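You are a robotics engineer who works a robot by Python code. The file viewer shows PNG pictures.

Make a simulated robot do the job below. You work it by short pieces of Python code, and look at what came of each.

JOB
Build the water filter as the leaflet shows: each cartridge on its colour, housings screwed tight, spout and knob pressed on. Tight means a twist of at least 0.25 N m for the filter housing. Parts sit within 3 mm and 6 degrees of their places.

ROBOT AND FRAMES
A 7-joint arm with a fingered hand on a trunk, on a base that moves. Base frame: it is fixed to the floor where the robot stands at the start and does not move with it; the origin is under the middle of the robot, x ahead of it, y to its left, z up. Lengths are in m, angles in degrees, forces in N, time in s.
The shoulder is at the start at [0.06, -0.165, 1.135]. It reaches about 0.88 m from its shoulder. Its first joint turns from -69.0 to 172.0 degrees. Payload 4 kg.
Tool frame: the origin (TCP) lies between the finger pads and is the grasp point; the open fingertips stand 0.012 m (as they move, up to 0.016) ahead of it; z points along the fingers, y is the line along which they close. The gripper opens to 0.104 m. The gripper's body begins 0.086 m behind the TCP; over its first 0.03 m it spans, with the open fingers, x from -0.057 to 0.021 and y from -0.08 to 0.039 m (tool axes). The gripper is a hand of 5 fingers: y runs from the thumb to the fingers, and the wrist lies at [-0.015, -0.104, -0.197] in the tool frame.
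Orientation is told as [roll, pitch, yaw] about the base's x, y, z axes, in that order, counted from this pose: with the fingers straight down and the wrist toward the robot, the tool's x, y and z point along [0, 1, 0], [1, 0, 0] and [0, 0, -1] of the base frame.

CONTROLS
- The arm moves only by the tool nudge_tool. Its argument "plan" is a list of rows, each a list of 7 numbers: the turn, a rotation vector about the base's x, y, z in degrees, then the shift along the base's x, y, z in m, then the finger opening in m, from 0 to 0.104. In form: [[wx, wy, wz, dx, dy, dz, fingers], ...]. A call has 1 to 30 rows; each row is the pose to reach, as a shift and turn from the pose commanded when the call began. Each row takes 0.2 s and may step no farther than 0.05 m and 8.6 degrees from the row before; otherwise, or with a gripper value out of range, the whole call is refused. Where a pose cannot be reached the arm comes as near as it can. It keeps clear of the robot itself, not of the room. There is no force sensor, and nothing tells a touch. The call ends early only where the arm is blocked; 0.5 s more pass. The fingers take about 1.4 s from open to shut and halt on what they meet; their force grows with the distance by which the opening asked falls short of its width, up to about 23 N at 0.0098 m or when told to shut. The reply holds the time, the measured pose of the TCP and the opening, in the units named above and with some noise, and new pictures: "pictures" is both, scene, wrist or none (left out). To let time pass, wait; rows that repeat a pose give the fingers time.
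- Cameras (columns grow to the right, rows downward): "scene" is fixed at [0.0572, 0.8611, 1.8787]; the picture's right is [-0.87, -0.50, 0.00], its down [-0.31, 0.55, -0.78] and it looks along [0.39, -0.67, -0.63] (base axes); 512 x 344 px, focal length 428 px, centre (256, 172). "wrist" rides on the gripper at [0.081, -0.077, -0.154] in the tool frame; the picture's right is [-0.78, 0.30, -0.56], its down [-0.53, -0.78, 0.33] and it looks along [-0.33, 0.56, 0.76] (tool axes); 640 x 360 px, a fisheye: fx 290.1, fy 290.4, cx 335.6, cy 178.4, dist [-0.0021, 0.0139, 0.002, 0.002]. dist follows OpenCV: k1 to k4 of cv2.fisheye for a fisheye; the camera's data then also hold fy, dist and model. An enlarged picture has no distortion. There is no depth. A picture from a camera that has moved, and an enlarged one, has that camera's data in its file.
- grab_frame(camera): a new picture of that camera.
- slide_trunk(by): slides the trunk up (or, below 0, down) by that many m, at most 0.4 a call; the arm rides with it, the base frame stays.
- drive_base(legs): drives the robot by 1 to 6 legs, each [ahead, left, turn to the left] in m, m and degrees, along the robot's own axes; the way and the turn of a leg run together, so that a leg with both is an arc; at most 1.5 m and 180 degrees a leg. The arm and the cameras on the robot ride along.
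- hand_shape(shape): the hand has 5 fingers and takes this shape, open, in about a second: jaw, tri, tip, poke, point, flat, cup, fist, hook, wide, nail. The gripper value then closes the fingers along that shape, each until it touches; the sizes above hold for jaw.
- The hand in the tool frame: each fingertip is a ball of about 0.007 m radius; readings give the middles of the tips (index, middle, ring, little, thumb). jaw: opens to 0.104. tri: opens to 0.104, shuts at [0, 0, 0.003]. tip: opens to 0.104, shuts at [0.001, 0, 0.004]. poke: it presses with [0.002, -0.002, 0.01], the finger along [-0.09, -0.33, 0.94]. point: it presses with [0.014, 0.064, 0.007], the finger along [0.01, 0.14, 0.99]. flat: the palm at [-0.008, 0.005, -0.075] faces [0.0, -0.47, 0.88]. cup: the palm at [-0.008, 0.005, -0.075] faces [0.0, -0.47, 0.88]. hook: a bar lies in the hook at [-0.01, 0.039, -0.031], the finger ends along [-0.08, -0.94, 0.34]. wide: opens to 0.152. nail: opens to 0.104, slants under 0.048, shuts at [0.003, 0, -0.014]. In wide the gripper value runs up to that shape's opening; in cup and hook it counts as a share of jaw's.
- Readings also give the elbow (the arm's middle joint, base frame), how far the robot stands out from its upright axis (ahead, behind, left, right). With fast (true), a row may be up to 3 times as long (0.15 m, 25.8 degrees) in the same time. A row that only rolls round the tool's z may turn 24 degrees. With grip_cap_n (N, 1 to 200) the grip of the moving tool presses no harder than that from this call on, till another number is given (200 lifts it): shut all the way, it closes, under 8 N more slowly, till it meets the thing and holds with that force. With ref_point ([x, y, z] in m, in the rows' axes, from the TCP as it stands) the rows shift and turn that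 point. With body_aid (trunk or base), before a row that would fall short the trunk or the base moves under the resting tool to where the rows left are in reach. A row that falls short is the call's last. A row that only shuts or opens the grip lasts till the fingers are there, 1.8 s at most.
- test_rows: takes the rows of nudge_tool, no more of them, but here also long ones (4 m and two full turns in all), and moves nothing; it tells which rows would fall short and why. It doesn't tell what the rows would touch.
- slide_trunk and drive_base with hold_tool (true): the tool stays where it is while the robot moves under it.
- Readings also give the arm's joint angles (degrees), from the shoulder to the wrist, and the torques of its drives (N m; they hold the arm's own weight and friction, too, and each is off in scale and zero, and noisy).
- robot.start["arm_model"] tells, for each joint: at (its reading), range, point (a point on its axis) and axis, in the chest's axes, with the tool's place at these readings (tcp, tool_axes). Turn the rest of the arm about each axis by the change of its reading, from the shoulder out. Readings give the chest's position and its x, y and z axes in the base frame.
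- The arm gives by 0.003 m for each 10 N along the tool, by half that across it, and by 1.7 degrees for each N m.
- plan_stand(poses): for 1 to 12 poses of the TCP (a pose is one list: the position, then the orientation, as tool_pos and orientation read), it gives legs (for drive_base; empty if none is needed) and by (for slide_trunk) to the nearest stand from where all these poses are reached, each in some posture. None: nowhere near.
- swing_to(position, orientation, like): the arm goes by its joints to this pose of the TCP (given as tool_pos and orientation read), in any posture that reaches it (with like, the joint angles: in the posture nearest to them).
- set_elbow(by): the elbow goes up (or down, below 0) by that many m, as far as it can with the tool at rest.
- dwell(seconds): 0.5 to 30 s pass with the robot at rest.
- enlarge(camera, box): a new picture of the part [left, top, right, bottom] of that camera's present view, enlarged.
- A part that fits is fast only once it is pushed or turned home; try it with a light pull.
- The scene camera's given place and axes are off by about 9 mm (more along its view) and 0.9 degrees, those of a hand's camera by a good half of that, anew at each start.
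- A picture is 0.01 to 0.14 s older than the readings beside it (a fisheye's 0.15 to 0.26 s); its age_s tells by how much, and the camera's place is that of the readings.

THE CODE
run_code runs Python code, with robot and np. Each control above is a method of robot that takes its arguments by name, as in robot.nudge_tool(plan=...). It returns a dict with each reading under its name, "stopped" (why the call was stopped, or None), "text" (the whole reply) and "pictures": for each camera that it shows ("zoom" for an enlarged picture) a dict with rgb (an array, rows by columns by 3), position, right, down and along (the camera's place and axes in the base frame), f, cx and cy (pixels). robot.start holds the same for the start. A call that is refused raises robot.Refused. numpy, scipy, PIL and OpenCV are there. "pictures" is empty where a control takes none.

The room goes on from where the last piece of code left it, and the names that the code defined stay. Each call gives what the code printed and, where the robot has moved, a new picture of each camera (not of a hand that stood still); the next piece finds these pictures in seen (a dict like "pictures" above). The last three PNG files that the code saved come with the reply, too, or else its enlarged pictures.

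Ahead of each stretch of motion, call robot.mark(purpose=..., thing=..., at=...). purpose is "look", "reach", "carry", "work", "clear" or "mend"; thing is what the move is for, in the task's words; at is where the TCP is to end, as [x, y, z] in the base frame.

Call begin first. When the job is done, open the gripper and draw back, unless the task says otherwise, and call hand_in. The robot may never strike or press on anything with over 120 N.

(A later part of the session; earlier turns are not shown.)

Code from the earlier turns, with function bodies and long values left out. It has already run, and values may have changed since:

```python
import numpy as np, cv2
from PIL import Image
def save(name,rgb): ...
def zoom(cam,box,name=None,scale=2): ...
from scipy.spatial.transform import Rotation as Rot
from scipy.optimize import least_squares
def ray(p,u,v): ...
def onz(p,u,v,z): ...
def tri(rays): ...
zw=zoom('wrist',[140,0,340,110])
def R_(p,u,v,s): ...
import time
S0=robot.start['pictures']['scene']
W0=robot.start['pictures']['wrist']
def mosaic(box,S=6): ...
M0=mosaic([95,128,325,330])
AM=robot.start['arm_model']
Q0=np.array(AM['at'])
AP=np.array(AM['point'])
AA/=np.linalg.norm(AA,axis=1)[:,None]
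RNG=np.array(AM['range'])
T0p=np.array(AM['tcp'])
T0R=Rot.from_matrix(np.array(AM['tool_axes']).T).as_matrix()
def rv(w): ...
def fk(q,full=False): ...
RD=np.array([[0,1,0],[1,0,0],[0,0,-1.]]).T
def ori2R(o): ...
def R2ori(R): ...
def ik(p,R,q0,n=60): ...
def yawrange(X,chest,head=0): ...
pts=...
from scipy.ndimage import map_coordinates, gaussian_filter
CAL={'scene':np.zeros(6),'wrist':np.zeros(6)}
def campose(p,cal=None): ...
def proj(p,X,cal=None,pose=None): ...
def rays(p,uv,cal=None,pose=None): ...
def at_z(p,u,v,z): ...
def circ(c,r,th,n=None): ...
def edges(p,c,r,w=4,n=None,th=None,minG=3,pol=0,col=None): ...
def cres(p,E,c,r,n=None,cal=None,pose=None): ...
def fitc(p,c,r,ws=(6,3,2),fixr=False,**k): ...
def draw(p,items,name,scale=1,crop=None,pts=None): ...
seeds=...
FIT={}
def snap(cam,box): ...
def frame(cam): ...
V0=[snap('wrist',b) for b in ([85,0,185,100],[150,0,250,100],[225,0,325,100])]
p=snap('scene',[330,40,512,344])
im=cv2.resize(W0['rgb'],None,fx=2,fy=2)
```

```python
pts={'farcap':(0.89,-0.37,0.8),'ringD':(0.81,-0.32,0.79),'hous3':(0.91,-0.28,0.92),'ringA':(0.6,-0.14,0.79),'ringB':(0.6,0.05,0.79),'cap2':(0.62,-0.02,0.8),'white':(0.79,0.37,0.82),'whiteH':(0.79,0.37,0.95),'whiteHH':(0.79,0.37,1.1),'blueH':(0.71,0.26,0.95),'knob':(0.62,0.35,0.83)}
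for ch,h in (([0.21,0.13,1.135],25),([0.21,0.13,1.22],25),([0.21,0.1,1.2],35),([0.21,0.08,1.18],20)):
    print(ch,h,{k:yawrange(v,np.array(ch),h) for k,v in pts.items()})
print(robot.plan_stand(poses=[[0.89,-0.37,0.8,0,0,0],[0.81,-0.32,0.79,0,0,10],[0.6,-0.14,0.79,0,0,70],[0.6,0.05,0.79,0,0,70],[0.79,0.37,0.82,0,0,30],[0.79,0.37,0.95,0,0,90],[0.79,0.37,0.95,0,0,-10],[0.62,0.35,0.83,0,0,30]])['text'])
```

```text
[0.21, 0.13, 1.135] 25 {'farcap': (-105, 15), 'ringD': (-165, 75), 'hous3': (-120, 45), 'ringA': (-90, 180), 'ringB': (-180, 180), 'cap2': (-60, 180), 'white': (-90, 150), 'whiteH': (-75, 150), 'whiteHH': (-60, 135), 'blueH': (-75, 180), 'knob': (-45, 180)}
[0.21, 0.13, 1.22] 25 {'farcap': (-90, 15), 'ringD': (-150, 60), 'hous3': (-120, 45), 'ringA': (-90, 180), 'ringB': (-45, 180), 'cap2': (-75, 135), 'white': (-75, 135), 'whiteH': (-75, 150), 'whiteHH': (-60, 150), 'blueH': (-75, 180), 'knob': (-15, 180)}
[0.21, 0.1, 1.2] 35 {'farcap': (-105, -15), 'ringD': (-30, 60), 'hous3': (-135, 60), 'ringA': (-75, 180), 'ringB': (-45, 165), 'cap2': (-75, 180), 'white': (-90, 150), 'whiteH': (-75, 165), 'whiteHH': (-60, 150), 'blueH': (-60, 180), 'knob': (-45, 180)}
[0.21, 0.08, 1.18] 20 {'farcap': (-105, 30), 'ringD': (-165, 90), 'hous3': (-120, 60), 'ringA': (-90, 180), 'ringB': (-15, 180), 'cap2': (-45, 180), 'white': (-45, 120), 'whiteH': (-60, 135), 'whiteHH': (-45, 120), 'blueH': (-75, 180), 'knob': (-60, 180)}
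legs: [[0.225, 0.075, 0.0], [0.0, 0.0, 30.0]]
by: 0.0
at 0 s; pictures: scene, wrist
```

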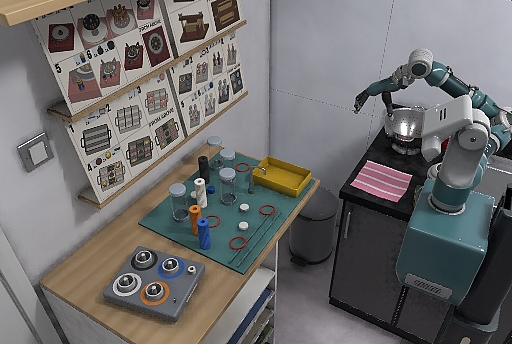

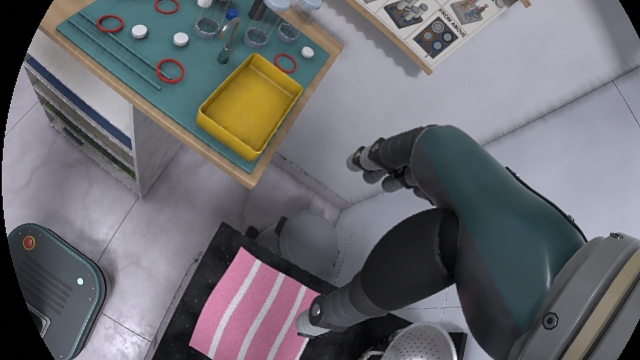

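```python
zw['cam']='wrist'; V0.append(zw)
LOG=[]
def show(r,extra=()):
    global LAST; LAST=r; LOG.append({k:v for k,v in r.items() if k!='pictures'})
    print('t',r['time_s'],'pos',r['tool_pos'],'ori',r['orientation'],'w',r['width'],'stopped',r['stopped'])
    print('  q',r['joint angles'],'tq',r['joint torques'])
    for k in extra: print('  ',k,r.get(k))
robot.mark(purpose='reach',thing='O-ring',at=[0.706,-0.151,1.134])
r=robot.drive_base(legs=[[0.2285,0.0526,25]]); show(r); print(r['text'])
```

```text
t 2.3 pos [0.7062, -0.1517, 1.1339] ori [0.0, 0.1, 24.9] w 0.1039 stopped None
  q [79.7, 108.7, -44.4, 115.4, 102.1, -84.1, 11.7] tq [1.24, 3.89, 6.52, -2.84, -0.11, 0.63, -0.07]
time_s: 2.3
tool_pos: [0.7062, -0.1517, 1.1339]
orientation: [0.0, 0.1, 24.9]
width: 0.1039
shape: jaw
fingertips: [[0.0056, 0.0581, 0.0035], [-0.0111, 0.0593, 0.0043], [-0.0278, 0.0593, -0.0001], [-0.043, 0.0565, -0.019], [-0.0005, -0.0589, 0.0025]]
joint angles: [79.7, 108.7, -44.4, 115.4, 102.1, -84.1, 11.7]
joint torques: [1.24, 3.89, 6.52, -2.84, -0.11, 0.63, -0.07]
elbow: [0.39, -0.3584, 1.1661]
trunk travel left (down, up): [-0.63, 0.28]
robot x, y, heading: [0.2109, 0.0984, 24.9]
stands out: [0.42, 0.24, 0.24, 0.562]
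chest position: [0.2138, 0.0952, 1.135]
chest axes: [[0.9077, 0.4197, -0.0007], [-0.4197, 0.9076, 0.0039], [0.0023, -0.0032, 1.0]]
at 2 s; pictures: scene, wrist
```

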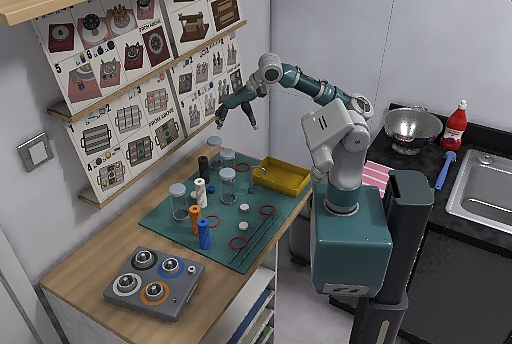

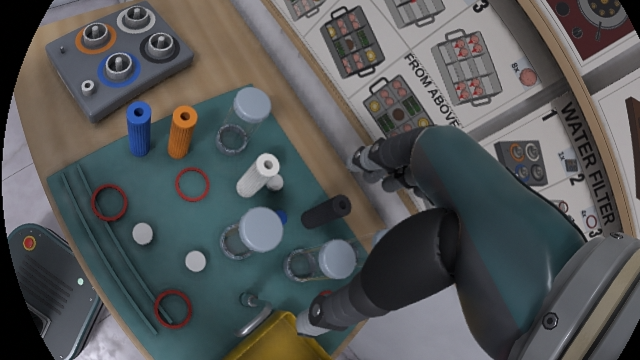

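```python
V1=[snap('wrist',b) for b in ([55,0,185,110],[110,85,280,200],[70,160,220,290],[190,140,370,300],[130,255,300,360])]
W1=frame('wrist')
for p in V1: print(p['f'],p['cx'],p['cy'],p['position'])
save('a.png',np.hstack([p['rgb'] for p in V1[:3]])); save('b.png',np.hstack([p['rgb'] for p in V1[3:]]))
H1=snap('scene',[205,45,295,135]); Image.fromarray(H1['rgb']).resize((1536,1032),Image.LANCZOS).save('c.png')
```

```text
561.7 967.4 701.4 [ 0.6029 -0.1106  1.2884]
772.7 790.0 447.0 [ 0.6029 -0.1106  1.2884]
673.8 924.0 155.6 [ 0.6029 -0.1106  1.2884]
897.5 526.4 165.6 [ 0.6029 -0.1106  1.2884]
720.2 730.9 -100.6 [ 0.6029 -0.1106  1.2884]
at 2 s; pictures: a.png, b.png, c.png
```

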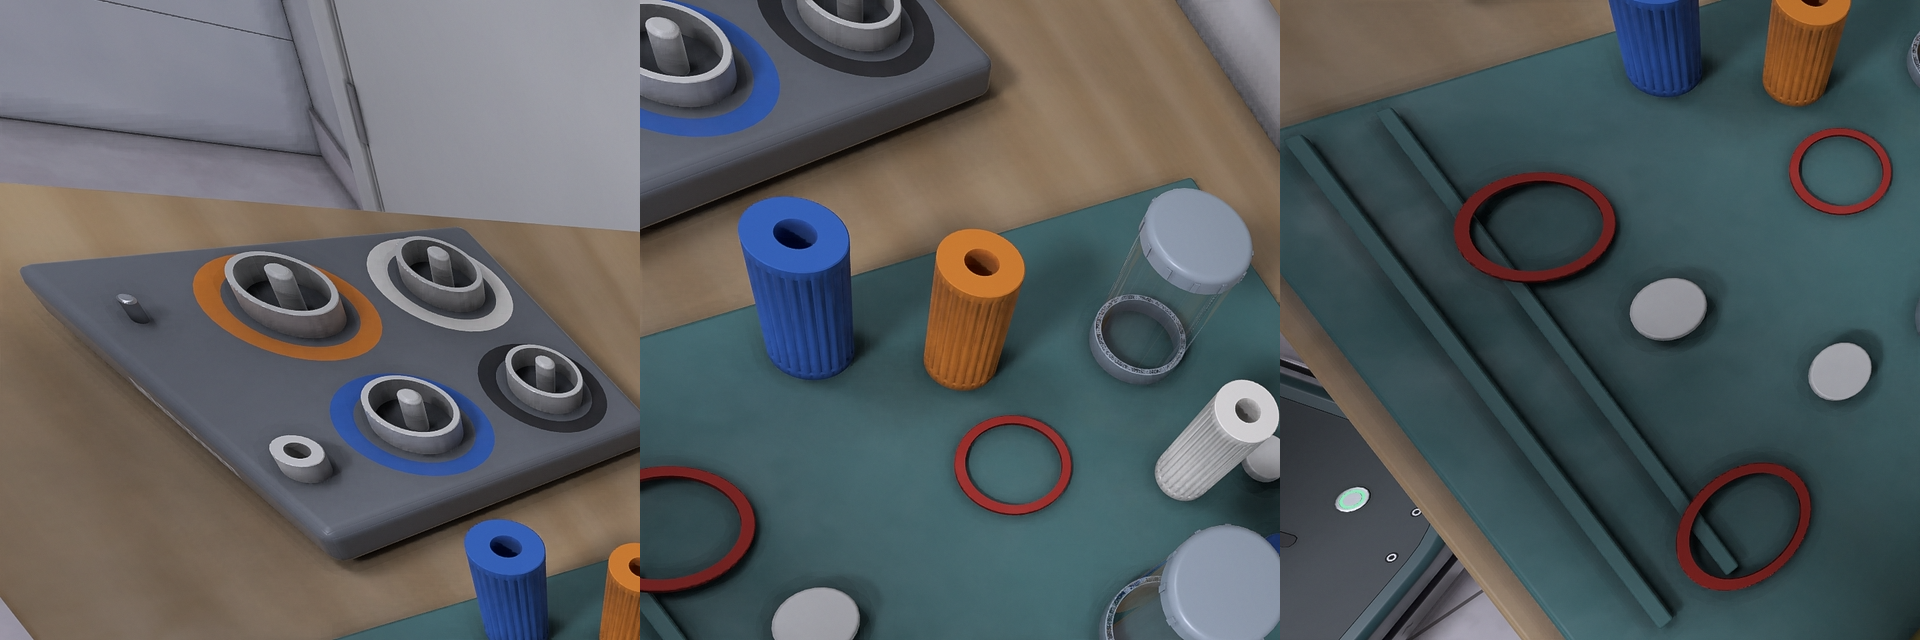

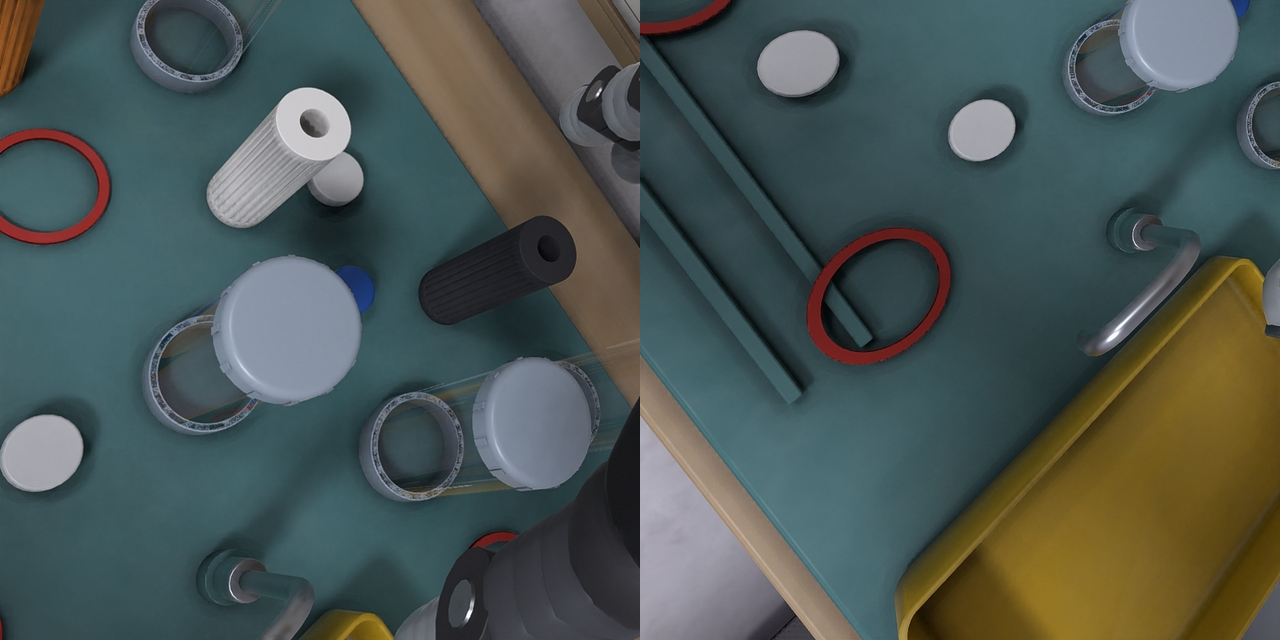

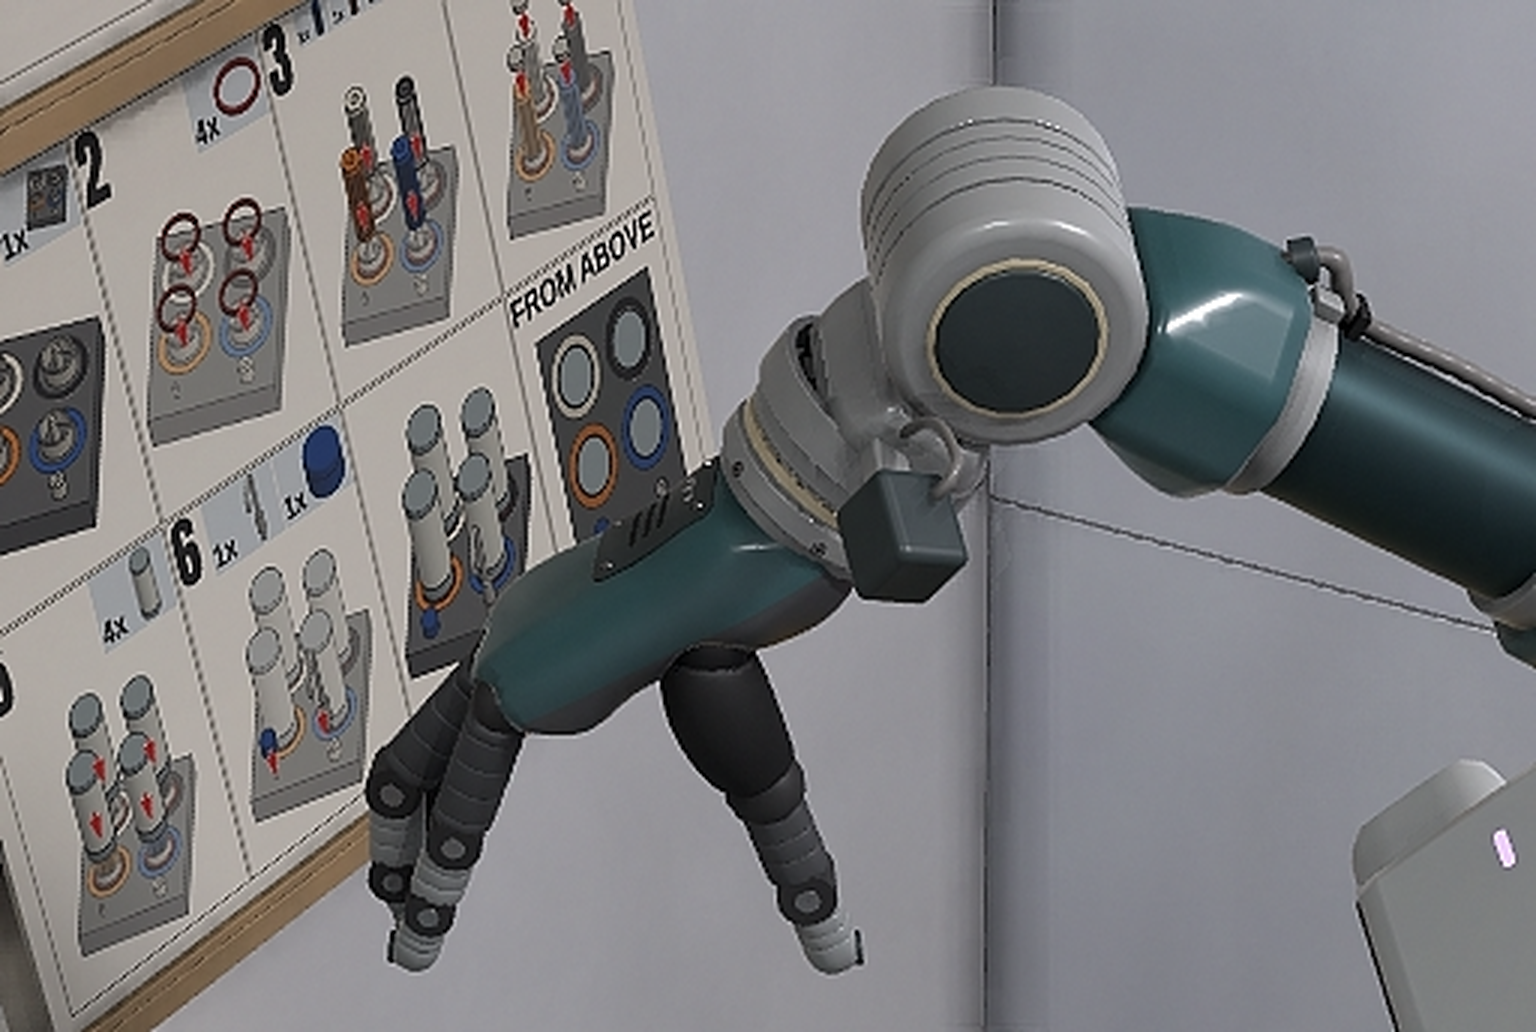

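```python
class Par(dict):
    track=None
    def __getitem__(s,k):
        if s.track is not None: s.track.add(k)
        return dict.__getitem__(s,k)
P=Par(); PRI={}
def par(k,v,sig=None):
    P[k]=np.atleast_1d(np.array(v,float))
    PRI[k]=(P[k].copy(),np.broadcast_to(np.array(sig if sig is not None else 0.05,float),P[k].shape).copy())
par('scene',np.zeros(6),[.006,.006,.01]+[np.radians(0.7)]*3); par('wrist',np.zeros(6),[.003,.003,.005]+[np.radians(0.4)]*3)
def campose(p,cal=None):
    if '_R' not in p:
        R=np.array([p['right'],p['down'],p['along']]).T; u,s,vt=np.linalg.svd(R); p['_R']=u@vt
    c=P[p['cam']]; R=p['_R']; o=np.array(p['position'])
    o,R=o+R@c[:3], R@rv(c[3:])
    if p.get('view') and p['view'] in P:
        c=P[p['view']]; o=o+c[:3]; R=rv(c[3:])@R
    return o,R
def setview(name,pics,st=0.0004,sr=0.06):
    if name not in P: par(name,np.zeros(6),[st]*3+[np.radians(sr)]*3)
    for p in pics: p['view']=name
def solve(obs,iters=8,fixed=(),verbose=False,cauchy=2.5):
    deps=[]
    for f in obs:
        P.track=set(); f(); deps.append([k for k in P.track if k not in fixed]); P.track=None
    keys=sorted({k for d in deps for k in d}); ix={};n=0
    for k in keys: ix[k]=np.arange(n,n+len(P[k])); n+=len(P[k])
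    for it in range(iters):
        H=np.zeros((n,n));g=np.zeros(n);cost=0
        for k in keys:
            w=1/PRI[k][1]**2; H[ix[k],ix[k]]+=w; g[ix[k]]+=w*(P[k]-PRI[k][0])
        for f,d in zip(obs,deps):
            if not d: continue
            r0=f(); J=[]
            for k in d:
                for j in range(len(P[k])):
                    P[k][j]+=1e-6; J.append((f()-r0)/1e-6); P[k][j]-=1e-6
            J=np.array(J).T; w=getattr(f,'w',1)*(1/(1+(r0/cauchy)**2) if cauchy else np.ones(len(r0))); ii=np.concatenate([ix[k] for k in d])
            H[np.ix_(ii,ii)]+=J.T@(J*w[:,None]); g[ii]+=J.T@(w*r0); cost+=(w*r0**2).sum()
        dx=-np.linalg.solve(H,g)
        for k in keys: P[k][:]+=dx[ix[k]]
        if verbose: print(it,cost,abs(dx).max())
        if abs(dx).max()<2e-6: break
    C=np.linalg.inv(H); return {k:np.sqrt(np.diag(C))[ix[k]] for k in keys}
def ptobs(p,uv,Xf,sig):
    uv=np.array(uv,float)
    def f(): return (proj(p,Xf())[0]-uv)/sig
    return f
for k,(c,r,E) in FIT.items(): par('pt_'+k,c)
setview('v0',V0+[W0],0.001,0.1); setview('v1',V1+[W1])
O=[]
for k in ['col_k','col_b','col_w','col_o','sock','ringA','ringB','ringC','ringD','car_k','car_w','car_o','car_b','cap1','cap2']:
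    O.append(ptobs(M0,seeds[k][:2],lambda k=k:P['pt_'+k],1.5))
for p,d in [(V1[0],dict(sock=(296,451),col_o=(284,283),col_w=(441,261),col_b=(412,402),col_k=(544,368),car_b=(505,547))),
 (V1[1],dict(car_b=(153,233),car_o=(340,262),car_w=(607,410),ringC=(373,464))),
 (V1[2],dict(ringB=(254,227),cap2=(387,307),cap1=(560,371),ringA=(464,526),ringC=(560,171))),(V1[3],dict(car_w=(313,123),car_k=(548,248))),
 (V0[0],dict(ringC=(499,211),cap2=(394,297),ringB=(214,223),ringA=(566,482))),(zw,dict(car_w=(271,46),car_k=(452,146),ringD=(504.5,401.5),cap1=(194,292)))]:
    for k,uv in d.items(): O.append(ptobs(p,uv,lambda k=k:P['pt_'+k],1.5))
def tip(r,i): return np.array(r['tool_pos'])+ori2R(r['orientation'])@np.array(r['fingertips'][i])
H0=snap('scene',[345,60,430,130]); R1=LAST
HO=[ptobs(H0,np.array(uv)/3,lambda X=tip(robot.start,i):X,2) for i,uv in ((0,(308,765)),(4,(826,873)))]
HO+=[ptobs(H1,np.array(uv)/3,lambda X=tip(R1,i):X,2) for i,uv in ((0,(417,950)),(4,(833,948)))]
sd=solve(O+HO,cauchy=0)
for k in sd: print(k,P[k],sd[k])
print([np.round(f(),1).tolist() for f in O+HO])
HW=snap('wrist',[270,110,470,350]); HW['view']='v1'
draw(HW,[(tip(R1,i),0.007) for i in range(5)],'a.png',2,pts=proj(HW,[tip(R1,i) for i in range(5)]));
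```

```text
pt_cap1 [ 0.6701 -0.1152  0.8266] [0.0025 0.0031 0.0039]
pt_cap2 [ 0.6258 -0.0348  0.8254] [0.0024 0.0029 0.0039]
pt_car_b [0.6954 0.0945 0.92  ] [0.0025 0.0025 0.0035]
pt_car_k [ 0.8893 -0.1812  0.9214] [0.0034 0.0035 0.0038]
pt_car_o [0.7522 0.0582 0.92  ] [0.0027 0.0026 0.0036]
pt_car_w [ 0.8207 -0.0641  0.9209] [0.003  0.003  0.0037]
pt_col_b [0.7186 0.2441 0.8528] [0.0029 0.0025 0.0042]
pt_col_k [0.8104 0.2607 0.8535] [0.0033 0.0026 0.0043]
pt_col_o [0.7017 0.3365 0.8545] [0.003  0.0025 0.0043]
pt_col_w [0.7941 0.3551 0.8538] [0.0034 0.0025 0.0044]
pt_ringA [ 0.5951 -0.1513  0.8157] [0.0022 0.0032 0.0038]
pt_ringB [0.6042 0.0367 0.8157] [0.0024 0.0027 0.004 ]
pt_ringC [ 0.7412 -0.0092  0.8114] [0.0029 0.0029 0.0041]
pt_ringD [ 0.8063 -0.3283  0.8131] [0.0035 0.0041 0.0043]
pt_sock [0.6524 0.2229 0.8521] [0.0027 0.0025 0.0041]
scene [ 0.0026 -0.0081  0.0111  0.0148 -0.0018  0.0135] [0.0048 0.0051 0.0039 0.0036 0.0034 0.0026]
v0 [ 0.0005  0.0001  0.0002  0.0001 -0.001  -0.    ] [0.0009 0.0009 0.0009 0.0016 0.0016 0.0015]
v1 [-0.0001  0.     -0.0001 -0.0002  0.0004  0.0001] [0.0004 0.0004 0.0004 0.001  0.001  0.001 ]
wrist [-0.0029 -0.0013  0.0057 -0.0002 -0.0029 -0.0061] [0.0021 0.0022 0.0028 0.0035 0.0046 0.0027]
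[[-0.4, -0.3], [-1.2, -0.6], [-0.6, -0.4], [0.2, 0.1], [0.7, 0.3], [0.1, -0.3], [1.0, 0.3], [0.4, -0.0], [-0.1, -0.2], [-0.4, 0.3], [0.1, -0.0], [0.3, 0.2], [0.3, 0.1], [-0.1, 0.1], [-0.2, 0.5], [0.5, -0.7], [0.2, -0.2], [-0.8, 0.7], [-1.1, 1.3], [-0.6, 0.5], [-0.3, -0.7], [0.3, 0.3], [0.2, -0.2], [-0.2, 0.1], [-0.0, -0.1], [0.1, -0.8], [0.3, 0.7], [-0.2, 0.0], [-0.4, -0.4], [0.2, -0.5], [0.4, -0.1], [0.2, 0.6], [-0.1, 0.2], [-0.0, -0.5], [0.3, -0.1], [0.3, 0.2], [-0.5, 0.2], [-0.1, -0.5], [-0.2, 0.2], [0.2, -0.1], [0.2, -0.4], [-1.4, -0.2], [1.1, 0.1], [0.4, 0.2]]
at 2 s; pictures: a.png
```

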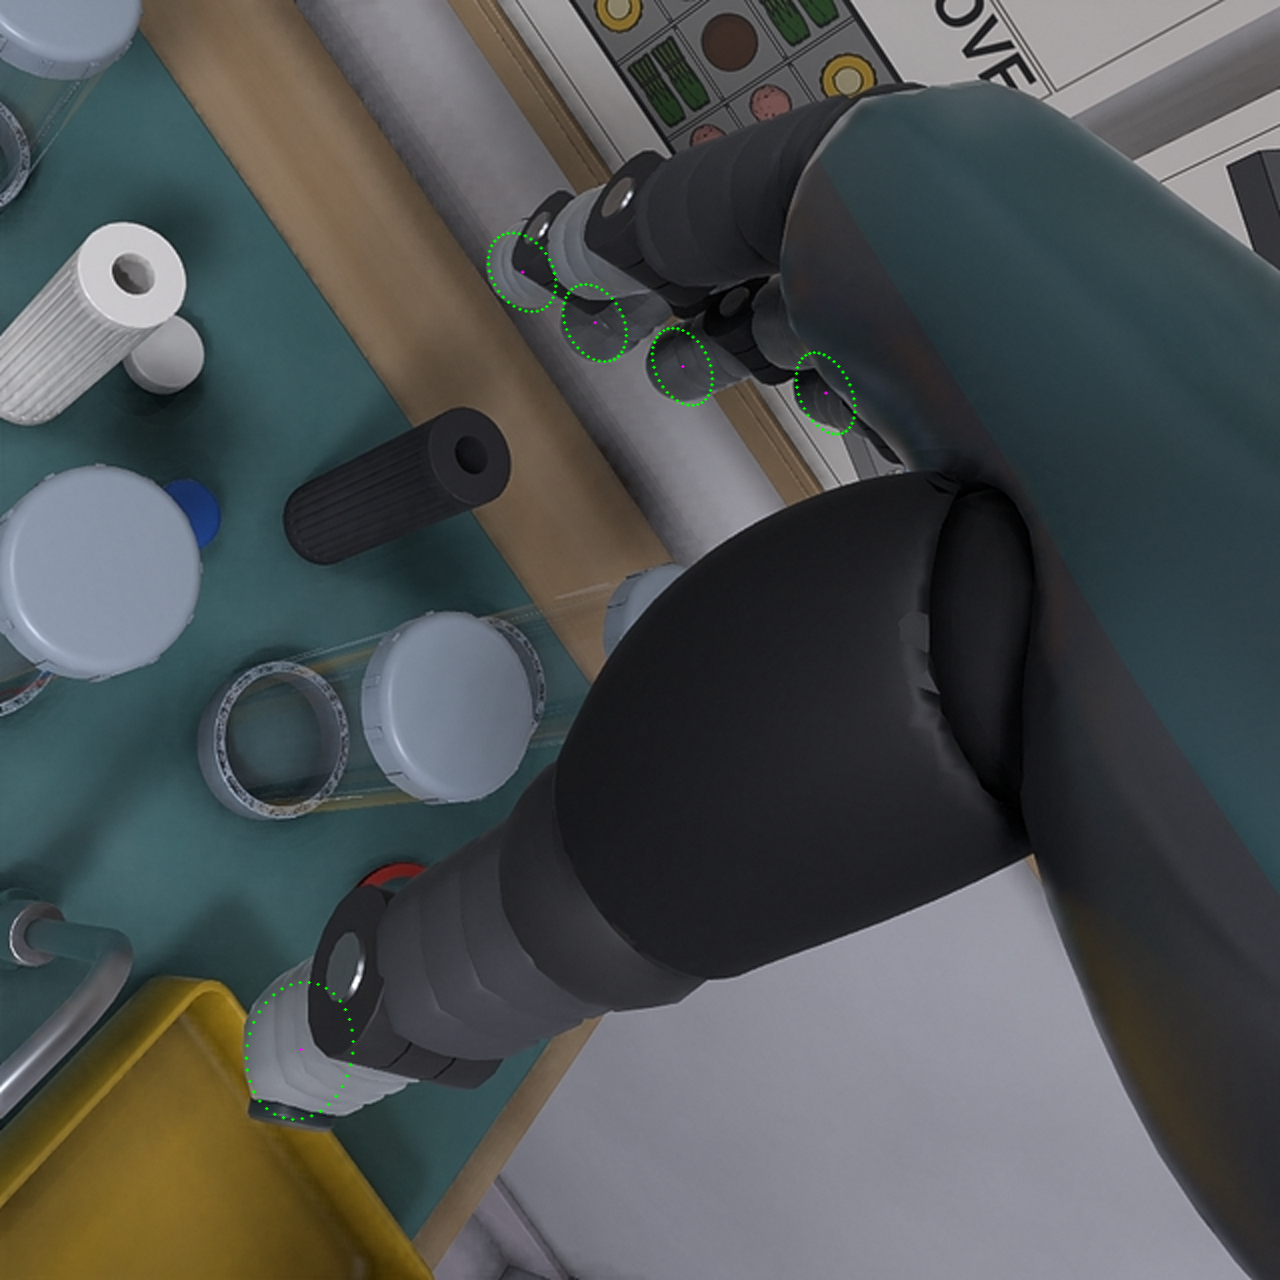

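```python
for k,v in dict(zb=0.8355,hcol=0.018,Rco=0.024,Rci=0.021,Rpo=0.0413,Rpi=0.030,hsock=0.016,Rso=0.011,Rsi=0.005,zm=0.808,hcar=0.112,Rcar=0.018,Rcari=0.007,tr=0.003,Rro=0.030,Rri=0.025).items(): par(k,v,0.01)
s_=lambda k:P[k][0]
for k in 'kbwo': par('S'+k,P['pt_col_'+k][:2]); par('C'+k,P['pt_car_'+k][:2])
par('sock',P['pt_sock'][:2])
for k in 'CD': par('ring'+k,P['pt_ring'+k][:2])
for k in 'AB': par('ring'+k,P['pt_ring'+k]); par('ringn'+k,[0.1,0],0.2)
# feature: name -> (fn giving c,r,n ; edge options)
F={}
RED=np.array([1,-1,0.]); 
for k in 'kbwo':
    F['colo'+k]=(lambda k=k:(np.r_[P['S'+k],s_('zb')+s_('hcol')],s_('Rco'),None),dict(pol=-1))
    F['coli'+k]=(lambda k=k:(np.r_[P['S'+k],s_('zb')+s_('hcol')],s_('Rci'),None),dict(pol=1))
    F['pro'+k]=(lambda k=k:(np.r_[P['S'+k],s_('zb')],s_('Rpo'),None),dict(side='near',half=110))
    F['caro'+k]=(lambda k=k:(np.r_[P['C'+k],s_('zm')+s_('hcar')],s_('Rcar'),None),dict())
    F['cari'+k]=(lambda k=k:(np.r_[P['C'+k],s_('zm')+s_('hcar')],s_('Rcari'),None),dict(pol=1))
F['socko']=(lambda:(np.r_[P['sock'],s_('zb')+s_('hsock')],s_('Rso'),None),dict(pol=-1))
F['socki']=(lambda:(np.r_[P['sock'],s_('zb')+s_('hsock')],s_('Rsi'),None),dict(pol=1))
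def ringfeat(name,top):
    def mk(R,dz):
        def f():
            c,n=top(); nn=np.array([0,0,1.]) if n is None else rv([-n[1],n[0],0])[:,2]
            return (c-nn*s_('tr') if dz else c),s_(R),n
        return f
    F[name+'of']=(mk('Rro',0),dict(side='far',col=-RED,minG=8)); F[name+'on']=(mk('Rro',1),dict(side='near',col=-RED,minG=8))
    F[name+'if']=(mk('Rri',1),dict(side='far',col=RED,minG=8)); F[name+'in']=(mk('Rri',0),dict(side='near',col=RED,minG=8))
for k in 'CD': ringfeat('r'+k,lambda k=k:(np.r_[P['ring'+k],s_('zm')+s_('tr')],None))
for k in 'AB': ringfeat('r'+k,lambda k=k:(P['ring'+k],P['ringn'+k]))
def getE(p,name,wmm):
    fn,opt=F[name]; c,r,n=fn(); opt=dict(opt); side=opt.pop('side',None); half=np.radians(opt.pop('half',80))
    o,R=campose(p); dep=(c-o)@R[:,2]
    if dep<0.03: return np.zeros((0,2))
    a=np.arctan2(*(o-c)[1::-1])
    th=np.linspace(0,2*np.pi,60,endpoint=False) if side is None else a+(np.pi if side=='far' else 0)+np.linspace(-half,half,30)
    w=max(1.5,wmm*1e-3*p['f']/dep)
    U=proj(p,c)[0]; H,W=p['rgb'].shape[:2]; m=2*r*p['f']/dep
    if U[0]<-m or U[1]<-m or U[0]>W+m or U[1]>H+m: return np.zeros((0,2))
    return edges(p,c,r,w,n,th,**opt)
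def eobs(p,name,E,w=0.1):
    fn=F[name][0]; c=fn()[0]; o,R=campose(p); sig=max(0.5*np.linalg.norm(c-o)/p['f'],0.00008)
    def f():
        c,r,n=fn(); return cres(p,E,c,r,n)/sig
    f.w=w; f.name=name; f.p=p; f.sig=sig; f.E=E; return f
def collect(pics,names,wmm,minn=10):
    out=[]
    for p in pics:
        for nm in names:
            E=getE(p,nm,wmm)
            if len(E)>=minn: out.append(eobs(p,nm,E))
    return out
def report(obs):
    print(' '.join(f"{f.name}@{f.p.get('view','s')}:{len(f.E)}/{np.median(abs(f()))*f.sig*1000:.2f}" for f in obs if hasattr(f,'name')))
t=time.time()
for wmm in (2.0,1.2,0.8):
    EO=collect([M0]+V0+V1,list(F),wmm)
    sd=solve(EO+HO,iters=5,cauchy=1.5)
    print(time.time()-t)
report(EO)
for k in sd: print(k,P[k],sd[k])
save('a.png',np.hstack([draw(p,[F[n][0]() for n in F],None) for p in V1[:3]]))
```

```text
7.0156683921813965
13.232480525970459
19.348223209381104
colok@s:60/0.15 colik@s:60/0.10 prok@s:30/0.02 carok@s:58/0.17 carik@s:60/0.15 colob@s:59/0.09 colib@s:60/0.09 prob@s:30/0.03 carob@s:60/0.14 carib@s:60/0.12 colow@s:40/0.18 coliw@s:60/0.06 prow@s:30/0.05 carow@s:59/0.15 cariw@s:60/0.15 coloo@s:60/0.08 colio@s:60/0.09 proo@s:30/0.05 caroo@s:59/0.14 cario@s:60/0.13 socko@s:59/0.15 socki@s:60/0.16 rCof@s:24/0.14 rCon@s:19/0.14 rCif@s:20/0.15 rCin@s:20/0.14 rDof@s:30/0.17 rDon@s:22/0.16 rDif@s:24/0.17 rDin@s:30/0.17 rAof@s:30/0.14 rAon@s:27/0.15 rAif@s:26/0.16 rAin@s:30/0.14 rBof@s:30/0.13 rBon@s:27/0.14 rBif@s:27/0.01 rBin@s:30/0.14 rCof@v0:30/0.01 rCon@v0:28/0.15 rCif@v0:28/0.14 rCin@v0:30/0.14 rAof@v0:30/0.13 rAon@v0:30/0.27 rAif@v0:27/0.15 rAin@v0:30/0.19 rBof@v0:30/0.07 rBon@v0:27/0.21 rBif@v0:29/0.10 rBin@v0:30/0.14 rCof@v0:30/0.12 rCon@v0:28/0.25 rCif@v0:28/0.02 rCin@v0:30/0.10 rAof@v0:30/0.08 rAon@v0:28/0.31 rAif@v0:27/0.06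 rAin@v0:30/0.14 rDof@v0:30/0.19 rDon@v0:29/0.25 rDif@v0:30/0.07 rDin@v0:30/0.09 carok@v0:56/0.21 carik@v0:56/0.26 carow@v0:60/0.16 cariw@v0:60/0.18 rCof@v0:30/0.01 rCon@v0:28/0.16 rCif@v0:27/0.19 rCin@v0:30/0.15 rDof@v0:30/0.22 rDon@v0:30/0.46 rDif@v0:30/0.46 rDin@v0:30/0.21 rAof@v0:30/0.15 rAon@v0:30/0.16 rAif@v0:25/0.19 rAin@v0:30/0.18 colok@v1:60/0.18 colik@v1:60/0.16 prok@v1:30/0.00 colob@v1:60/0.15 colib@v1:60/0.12 prob@v1:30/0.01 carob@v1:58/0.14 carib@v1:60/0.11 colow@v1:51/0.15 coliw@v1:60/0.15 prow@v1:30/0.02 coloo@v1:60/0.12 colio@v1:60/0.14 proo@v1:30/0.00 caroo@v1:27/0.16 cario@v1:22/0.07 socko@v1:60/0.13 socki@v1:60/0.10 colok@v1:24/0.12 colik@v1:23/0.12 prok@v1:26/0.12 colob@v1:31/0.07 colib@v1:38/0.06 prob@v1:18/0.07 carob@v1:59/0.12 carib@v1:60/0.10 carow@v1:52/0.13 cariw@v1:60/0.13 caroo@v1:59/0.11 cario@v1:60/0.12 rCof@v1:30/0.14 rCon@v1:30/0.12 rCif@v1:30/0.21 rCin@v1:30/0.01 rBof@v1:13/0.12 rBon@v1:23/0.17 rBif@v1:13/0.57 rBin@v1:23/0.09 caroo@v1:24/0.13 cario@v1:14/0.13 rCof@v1:30/0.08 rCon@v1:30/0.14 rCif@v1:30/0.17 rCin@v1:30/0.01 rAof@v1:30/0.02 rAon@v1:30/0.12 rAif@v1:30/0.25 rAin@v1:30/0.13 rBof@v1:30/0.14 rBon@v1:30/0.15 rBif@v1:30/0.36 rBin@v1:30/0.09 carok@v1:55/0.16 carik@v1:51/0.12 carow@v1:59/0.11 cariw@v1:60/0.11 rCof@v1:26/0.16 rCon@v1:18/0.07 rCif@v1:27/0.08 rCin@v1:19/0.07 rAof@v1:30/0.06 rAon@v1:30/0.06 rAif@v1:30/0.19 rAin@v1:30/0.17 rBon@v1:12/0.14 rBin@v1:10/0.04
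Cb [0.695  0.0948] [0.0021 0.0021]
Ck [ 0.8882 -0.1822] [0.0026 0.0029]
Co [0.7516 0.058 ] [0.0023 0.0022]
Cw [ 0.8198 -0.0646] [0.0024 0.0025]
Rcar [0.018] [0.0001]
Rcari [0.0071] [0.]
Rci [0.0205] [0.0001]
Rco [0.0239] [0.0001]
Rpo [0.0411] [0.0002]
Rri [0.0247] [0.0001]
Rro [0.0294] [0.0001]
Rsi [0.0055] [0.0001]
Rso [0.0109] [0.0001]
Sb [0.7177 0.2416] [0.0024 0.002 ]
Sk [0.8096 0.2577] [0.0027 0.0021]
So [0.701  0.3365] [0.0024 0.0019]
Sw [0.7929 0.3527] [0.0027 0.002 ]
hcar [0.1116] [0.0005]
hcol [0.0176] [0.0002]
hsock [0.0156] [0.0003]
ringA [ 0.5941 -0.1515  0.8177] [0.0017 0.0026 0.0029]
ringB [0.6044 0.0372 0.8183] [0.0019 0.0022 0.003 ]
ringC [ 0.7406 -0.0091] [0.0022 0.0024]
ringD [ 0.8053 -0.3289] [0.0023 0.0032]
ringnA [ 0.0939 -0.1157] [0.0048 0.005 ]
ringnB [ 0.1704 -0.0051] [0.0061 0.0058]
scene [-0.0009 -0.0077  0.0143  0.0153  0.001   0.013 ] [0.003  0.0012 0.0031 0.0007 0.002  0.0016]
sock [0.6516 0.2228] [0.0022 0.0019]
tr [0.0035] [0.0002]
v0 [ 0.0004 -0.0002 -0.0002  0.0008 -0.      0.0011] [0.0008 0.0009 0.0007 0.0012 0.0012 0.0011]
v1 [-0.0001  0.      0.     -0.0003  0.     -0.0003] [0.0004 0.0004 0.0004 0.0009 0.0009 0.0009]
wrist [-0.0018 -0.0016  0.0035 -0.0037 -0.0057 -0.0021] [0.0017 0.0019 0.0024 0.0018 0.0017 0.0019]
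zb [0.8397] [0.0029]
zm [0.8098] [0.003]
at 2 s; pictures: a.png
```

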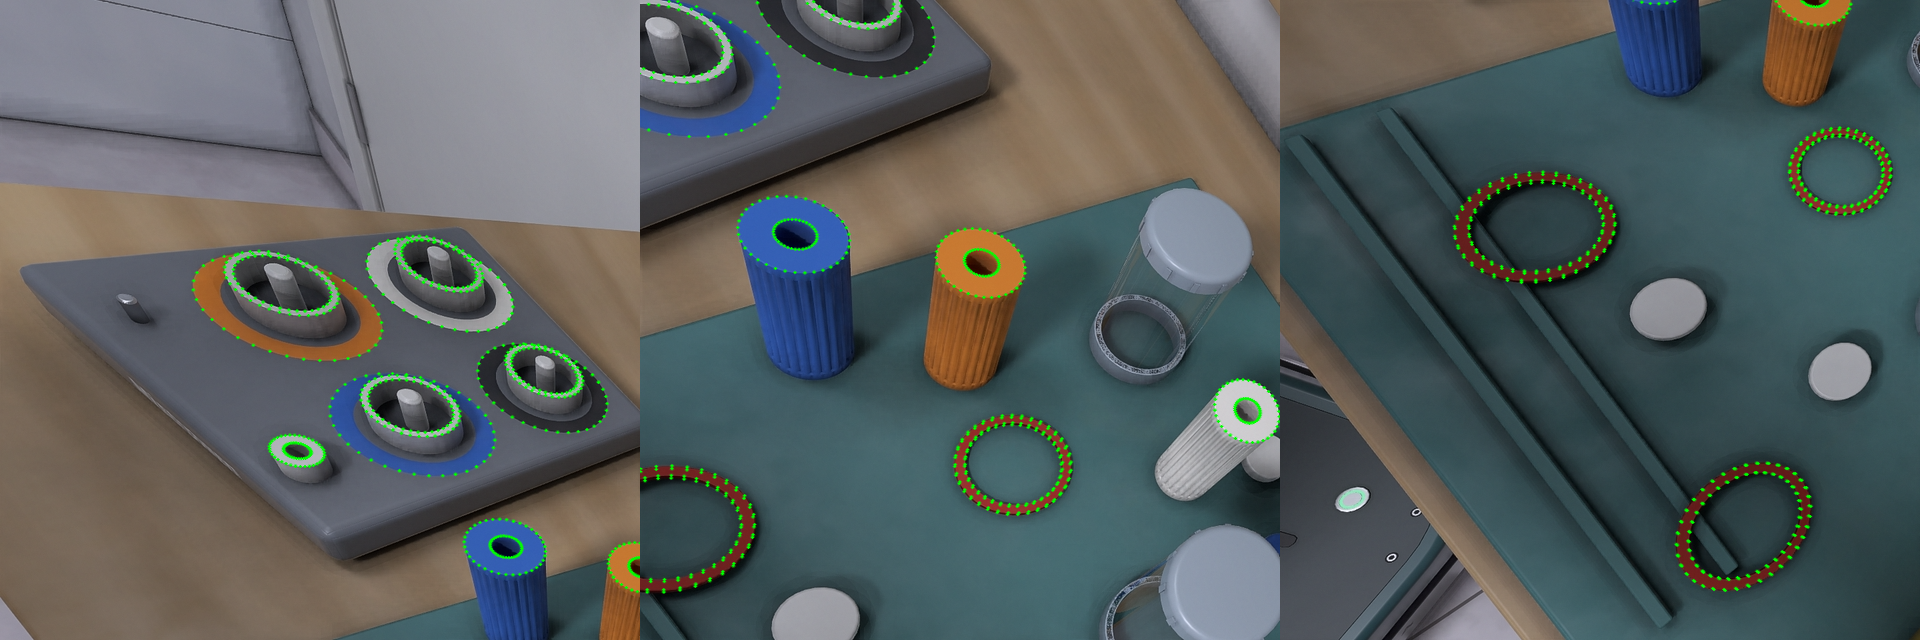

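```python
def edges(p,c,r,w=4,n=None,th=None,minG=3,pol=0,col=None):
    if th is None: th=np.linspace(0,2*np.pi,90,endpoint=False)
    if '_g' not in p: p['_g']=gaussian_filter(p['rgb'].astype(np.float32),(0.9,0.9,0))
    pose=campose(p)
    U=proj(p,circ(c,r,th,n),pose=pose); T=proj(p,circ(c,r,th+0.01,n),pose=pose)-U; T/=np.linalg.norm(T,axis=1)[:,None]; N=np.c_[T[:,1],-T[:,0]]
    N*=np.sign(((U-proj(p,c,pose=pose))*N).sum(1))[:,None]
    return edgesearch(p,U,T,N,w,minG,pol,col)
def edgesearch(p,U,T,N,w,minG=3,pol=0,col=None):
    if '_g' not in p: p['_g']=gaussian_filter(p['rgb'].astype(np.float32),(0.9,0.9,0))
    m=int(np.ceil(w*2))+2; s=np.arange(-m,m+1)*0.5; G=0
    for k in (-1,0,1):
        XY=U[:,None]+k*T[:,None]+s[None,:,None]*N[:,None]
        G=G+np.stack([map_coordinates(p['_g'][...,ch],[XY[...,1],XY[...,0]],order=1,mode='nearest') for ch in range(3)],-1)/3
    D=(G[:,2:]-G[:,:-2]); ss=s[1:-1]
    if col is not None: g=D@np.array(col,float)
    elif pol: g=pol*D.mean(-1)
    else: g=np.linalg.norm(D,axis=-1)/1.7
    i=g.argmax(1); gm=g.max(1); H,W=p['rgb'].shape[:2]
    ok=(gm>minG)&(i>0)&(i<len(ss)-1)&(U[:,0]>3)&(U[:,1]>3)&(U[:,0]<W-4)&(U[:,1]<H-4)
    ic=np.clip(i,1,len(ss)-2); a=np.arange(len(i)); g0,g1,g2=g[a,ic-1],g[a,ic],g[a,ic+1]
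    off=ss[ic]+0.5*np.clip(0.5*(g0-g2)/(g0-2*g1+g2-1e-9),-.5,.5)
    return (U+off[:,None]*N)[ok]
def report(obs):
    d={}
    for f in obs:
        if hasattr(f,'name'): d.setdefault(f.p.get('view','s'),[]).append(f()*f.sig*1000)
    print({k:(len(v),round(float(np.median(abs(np.concatenate(v)))),3)) for k,v in d.items()})
EO=collect([M0]+V0+V1,list(F),0.8); sd=solve(EO+HO,iters=5,cauchy=1.5); report(EO)
print({k:P[k] for k in ('wrist','scene','zm','zb','tr','Rro','Rri','ringB','ringnB')})
robot.mark(purpose='reach',thing='O-ring',at=[0.604,0.037,0.82])
r=robot.hand_shape(shape='tri'); show(r,['fingertips'])
```

```text
{'s': (38, 0.113), 'v0': (40, 0.121), 'v1': (66, 0.1)}
{'wrist': array([-0.0017, -0.0015,  0.0035, -0.0037, -0.0057, -0.0021]), 'scene': array([-0.0009, -0.0077,  0.0143,  0.0153,  0.001 ,  0.0129]), 'zm': array([0.8097]), 'zb': array([0.8396]), 'tr': array([0.0035]), 'Rro': array([0.0294]), 'Rri': array([0.0247]), 'ringB': array([0.6044, 0.0371, 0.8182]), 'ringnB': array([ 0.1703, -0.0046])}
t 3.2 pos [0.7062, -0.1521, 1.134] ori [0.0, 0.0, 24.9] w 0.1018 stopped None
  q [79.7, 108.7, -44.4, 115.4, 102.1, -84.1, 11.7] tq [1.61, 3.47, 6.5, -2.59, -0.13, 0.59, -0.05]
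   fingertips [[0.0087, 0.0583, 0.0033], [-0.0092, 0.0593, 0.0036], [-0.0254, -0.0072, -0.049], [-0.0368, -0.009, -0.056], [-0.0005, -0.0589, 0.0025]]
at 3 s; pictures: scene, wrist
```

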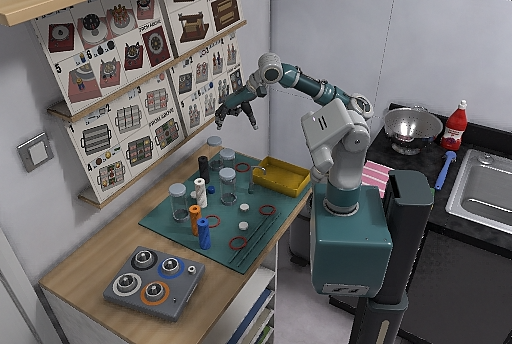

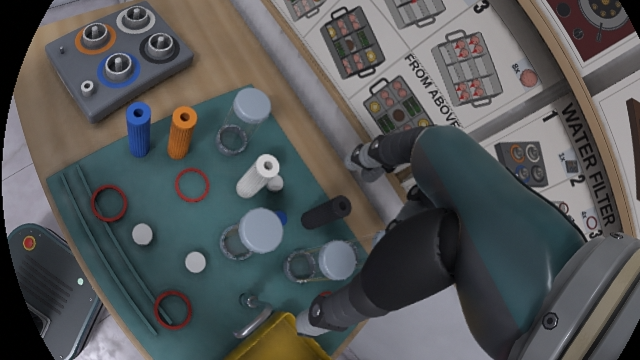

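```python
def T(*a):
    R_=[]
    for p,u,v in a:
        o,d=rays(p,[[u,v]]); R_.append((o,d[0]))
    return tri(R_)
print('h1 top',T((M0,794,267),(zw,303,122),(V1[3],288,328)))
print('h2 top',T((M0,793,151),(zw,472,205),(V1[3],537,423)))
print('h3 top',T((M0,716,72),(zw,563,207)))
print('h4 top',T((M0,493,364),(V1[1],556,233)))
print('h1 ringtop',T((M0,803,421),(V0[1],395,245),(V1[3],207,372)))
print('h2 ringtop',T((V0[2],243,268),(V1[3],417,445)))
print('h3 ringtop',T((M0,728,218),(V0[2],413,252)))
print('h4 ringtop',T((M0,517,517),(V1[1],496,333),(V1[3],190,32)))
print('cap1',T((M0,896,471),(V1[2],560,371)),'cap2',T((M0,891,581),(V1[2],387,307)))
print('cap3',T((M0,597,395),(V1[3],338,178)),'cap4',at_z(V0[2],522,379,0.828))
print('knob',T((M0,697,362),(V0[1],516,188),(V0[2],87,96)))
print('spout collar top',T((M0,938,333),(V0[1],516,374),(V1[3],246,579)))
print('spout tip',T((M0,1018,277),(V0[1],474,325)),'spout top',T((M0,960,226),(V0[1],540,231)))
print('tray corners',T((M0,1034,171),(zw,549,470)),T((M0,1207,372),(zw,283,509)),T((M0,1296,257),(zw,446,626)),at_z(zw,423,370,0.855))
print('rib1 ends',T((M0,806,808),(V1[2],103,116)),T((M0,1068,486),(V1[2],453,570)),'rib2',T((M0,853,830),(V1[2],12,139)),T((M0,1112,506),(V1[2],385,622)))
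print('knob pin',T((M0,477,1026),(V1[0],126,299)),'pins',T((M0,353,957),(V1[0],279,271)),T((M0,450,806),(V1[0],410,397)))
print('ledge',T((V0[3],0,0),(V0[3],1,1)) if 0 else '')
def toolplane(p,r,u,v,x):
    o,d=rays(p,[[u,v]]); R=ori2R(r['orientation']); o=R.T@(o-r['tool_pos']); d=R.T@d[0]; return o+d*(x-o[0])/d[0]
for n,(u,v,x) in dict(iDIP=(428,917,.013),iPIP=(453,848,.016),iMCP=(497,700,.015),mPIP=(392,793,-.004),tIP=(805,901,.009),tMCP=(765,790,0),tbase=(712,660,0),flange=(790,490,-.015),cam=(905,535,.085),j6=(1020,340,0.035)).items(): print(n,toolplane(H1,R1,u/3,v/3,x))
p=snap('scene',[205,45,295,135]); Image.fromarray(p['rgb']).resize((1536,1032),Image.LANCZOS).save('a.png')
print('ledge corner',T((S0,249,94),(W0,431,72)))
```

```text
h1 top (array([ 0.7435, -0.1306,  0.9449]), [0.0005, 0.0008, 0.001])
h2 top (array([ 0.8092, -0.2322,  0.9425]), [0.0005, 0.0003, 0.0006])
h3 top (array([ 0.8989, -0.2797,  0.9441]), [0.0004, 0.0004])
h4 top (array([0.8445, 0.0254, 0.9445]), [0.0003, 0.0003])
h1 ringtop (array([ 0.7449, -0.1305,  0.8241]), [0.0005, 0.0004, 0.0003])
h2 ringtop (array([ 0.8091, -0.2318,  0.8253]), [0.0006, 0.0006])
h3 ringtop (array([ 0.8987, -0.2793,  0.8252]), [0.0005, 0.0005])
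h4 ringtop (array([0.8453, 0.0253, 0.8259]), [0.0002, 0.0014, 0.0013])
cap1 (array([ 0.6683, -0.1149,  0.8284]), [0.0003, 0.0003]) cap2 (array([ 0.6239, -0.0338,  0.8285]), [0.0, 0.0])
cap3 (array([ 0.8685, -0.0872,  0.8254]), [0.0006, 0.0006]) cap4 [ 0.8737 -0.3548  0.828 ]
knob (array([ 0.831 , -0.1425,  0.8262]), [0.0007, 0.0, 0.0008])
spout collar top (array([ 0.6962, -0.2131,  0.8538]), [0.0006, 0.0009, 0.0006])
spout tip (array([ 0.6391, -0.2132,  0.9195]), [0.0001, 0.0001]) spout top (array([ 0.6781, -0.2126,  0.9433]), [0.0008, 0.0008])
tray corners (array([ 0.725 , -0.3938,  0.8532]), [0.0003, 0.0003]) (array([ 0.5347, -0.2601,  0.8547]), [0.0021, 0.0021]) (array([ 0.5304, -0.3892,  0.8551]), [0.0002, 0.0002]) [ 0.7242 -0.2662  0.855 ]
rib1 ends (array([0.5847, 0.1192, 0.8133]), [0.0008, 0.0008]) (array([ 0.5786, -0.1656,  0.8152]), [0.0001, 0.0001]) rib2 (array([0.555, 0.121, 0.815]), [0.0003, 0.0003]) (array([ 0.548 , -0.1639,  0.8141]), [0.0001, 0.0001])
knob pin (array([0.6322, 0.3316, 0.8521]), [0.0002, 0.0002]) pins (array([0.7008, 0.3362, 0.8655]), [0.0005, 0.0005]) (array([0.7177, 0.2409, 0.8653]), [0.0001, 0.0001])
ledge 
iDIP [ 0.013   0.0541 -0.0121]
iPIP [ 0.016   0.0451 -0.0367]
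iMCP [ 0.015   0.0305 -0.0831]
mPIP [-0.004   0.0649 -0.0418]
tIP [ 0.009  -0.0518 -0.0189]
tMCP [ 0.     -0.0404 -0.0488]
tbase [ 0.     -0.0268 -0.0889]
flange [-0.015  -0.0475 -0.1328]
cam [ 0.085  -0.0854 -0.1725]
j6 [ 0.035  -0.1109 -0.2015]
ledge corner (array([ 0.9427, -0.6289,  0.976 ]), [0.0059, 0.0059])
at 3 s; pictures: a.png
```

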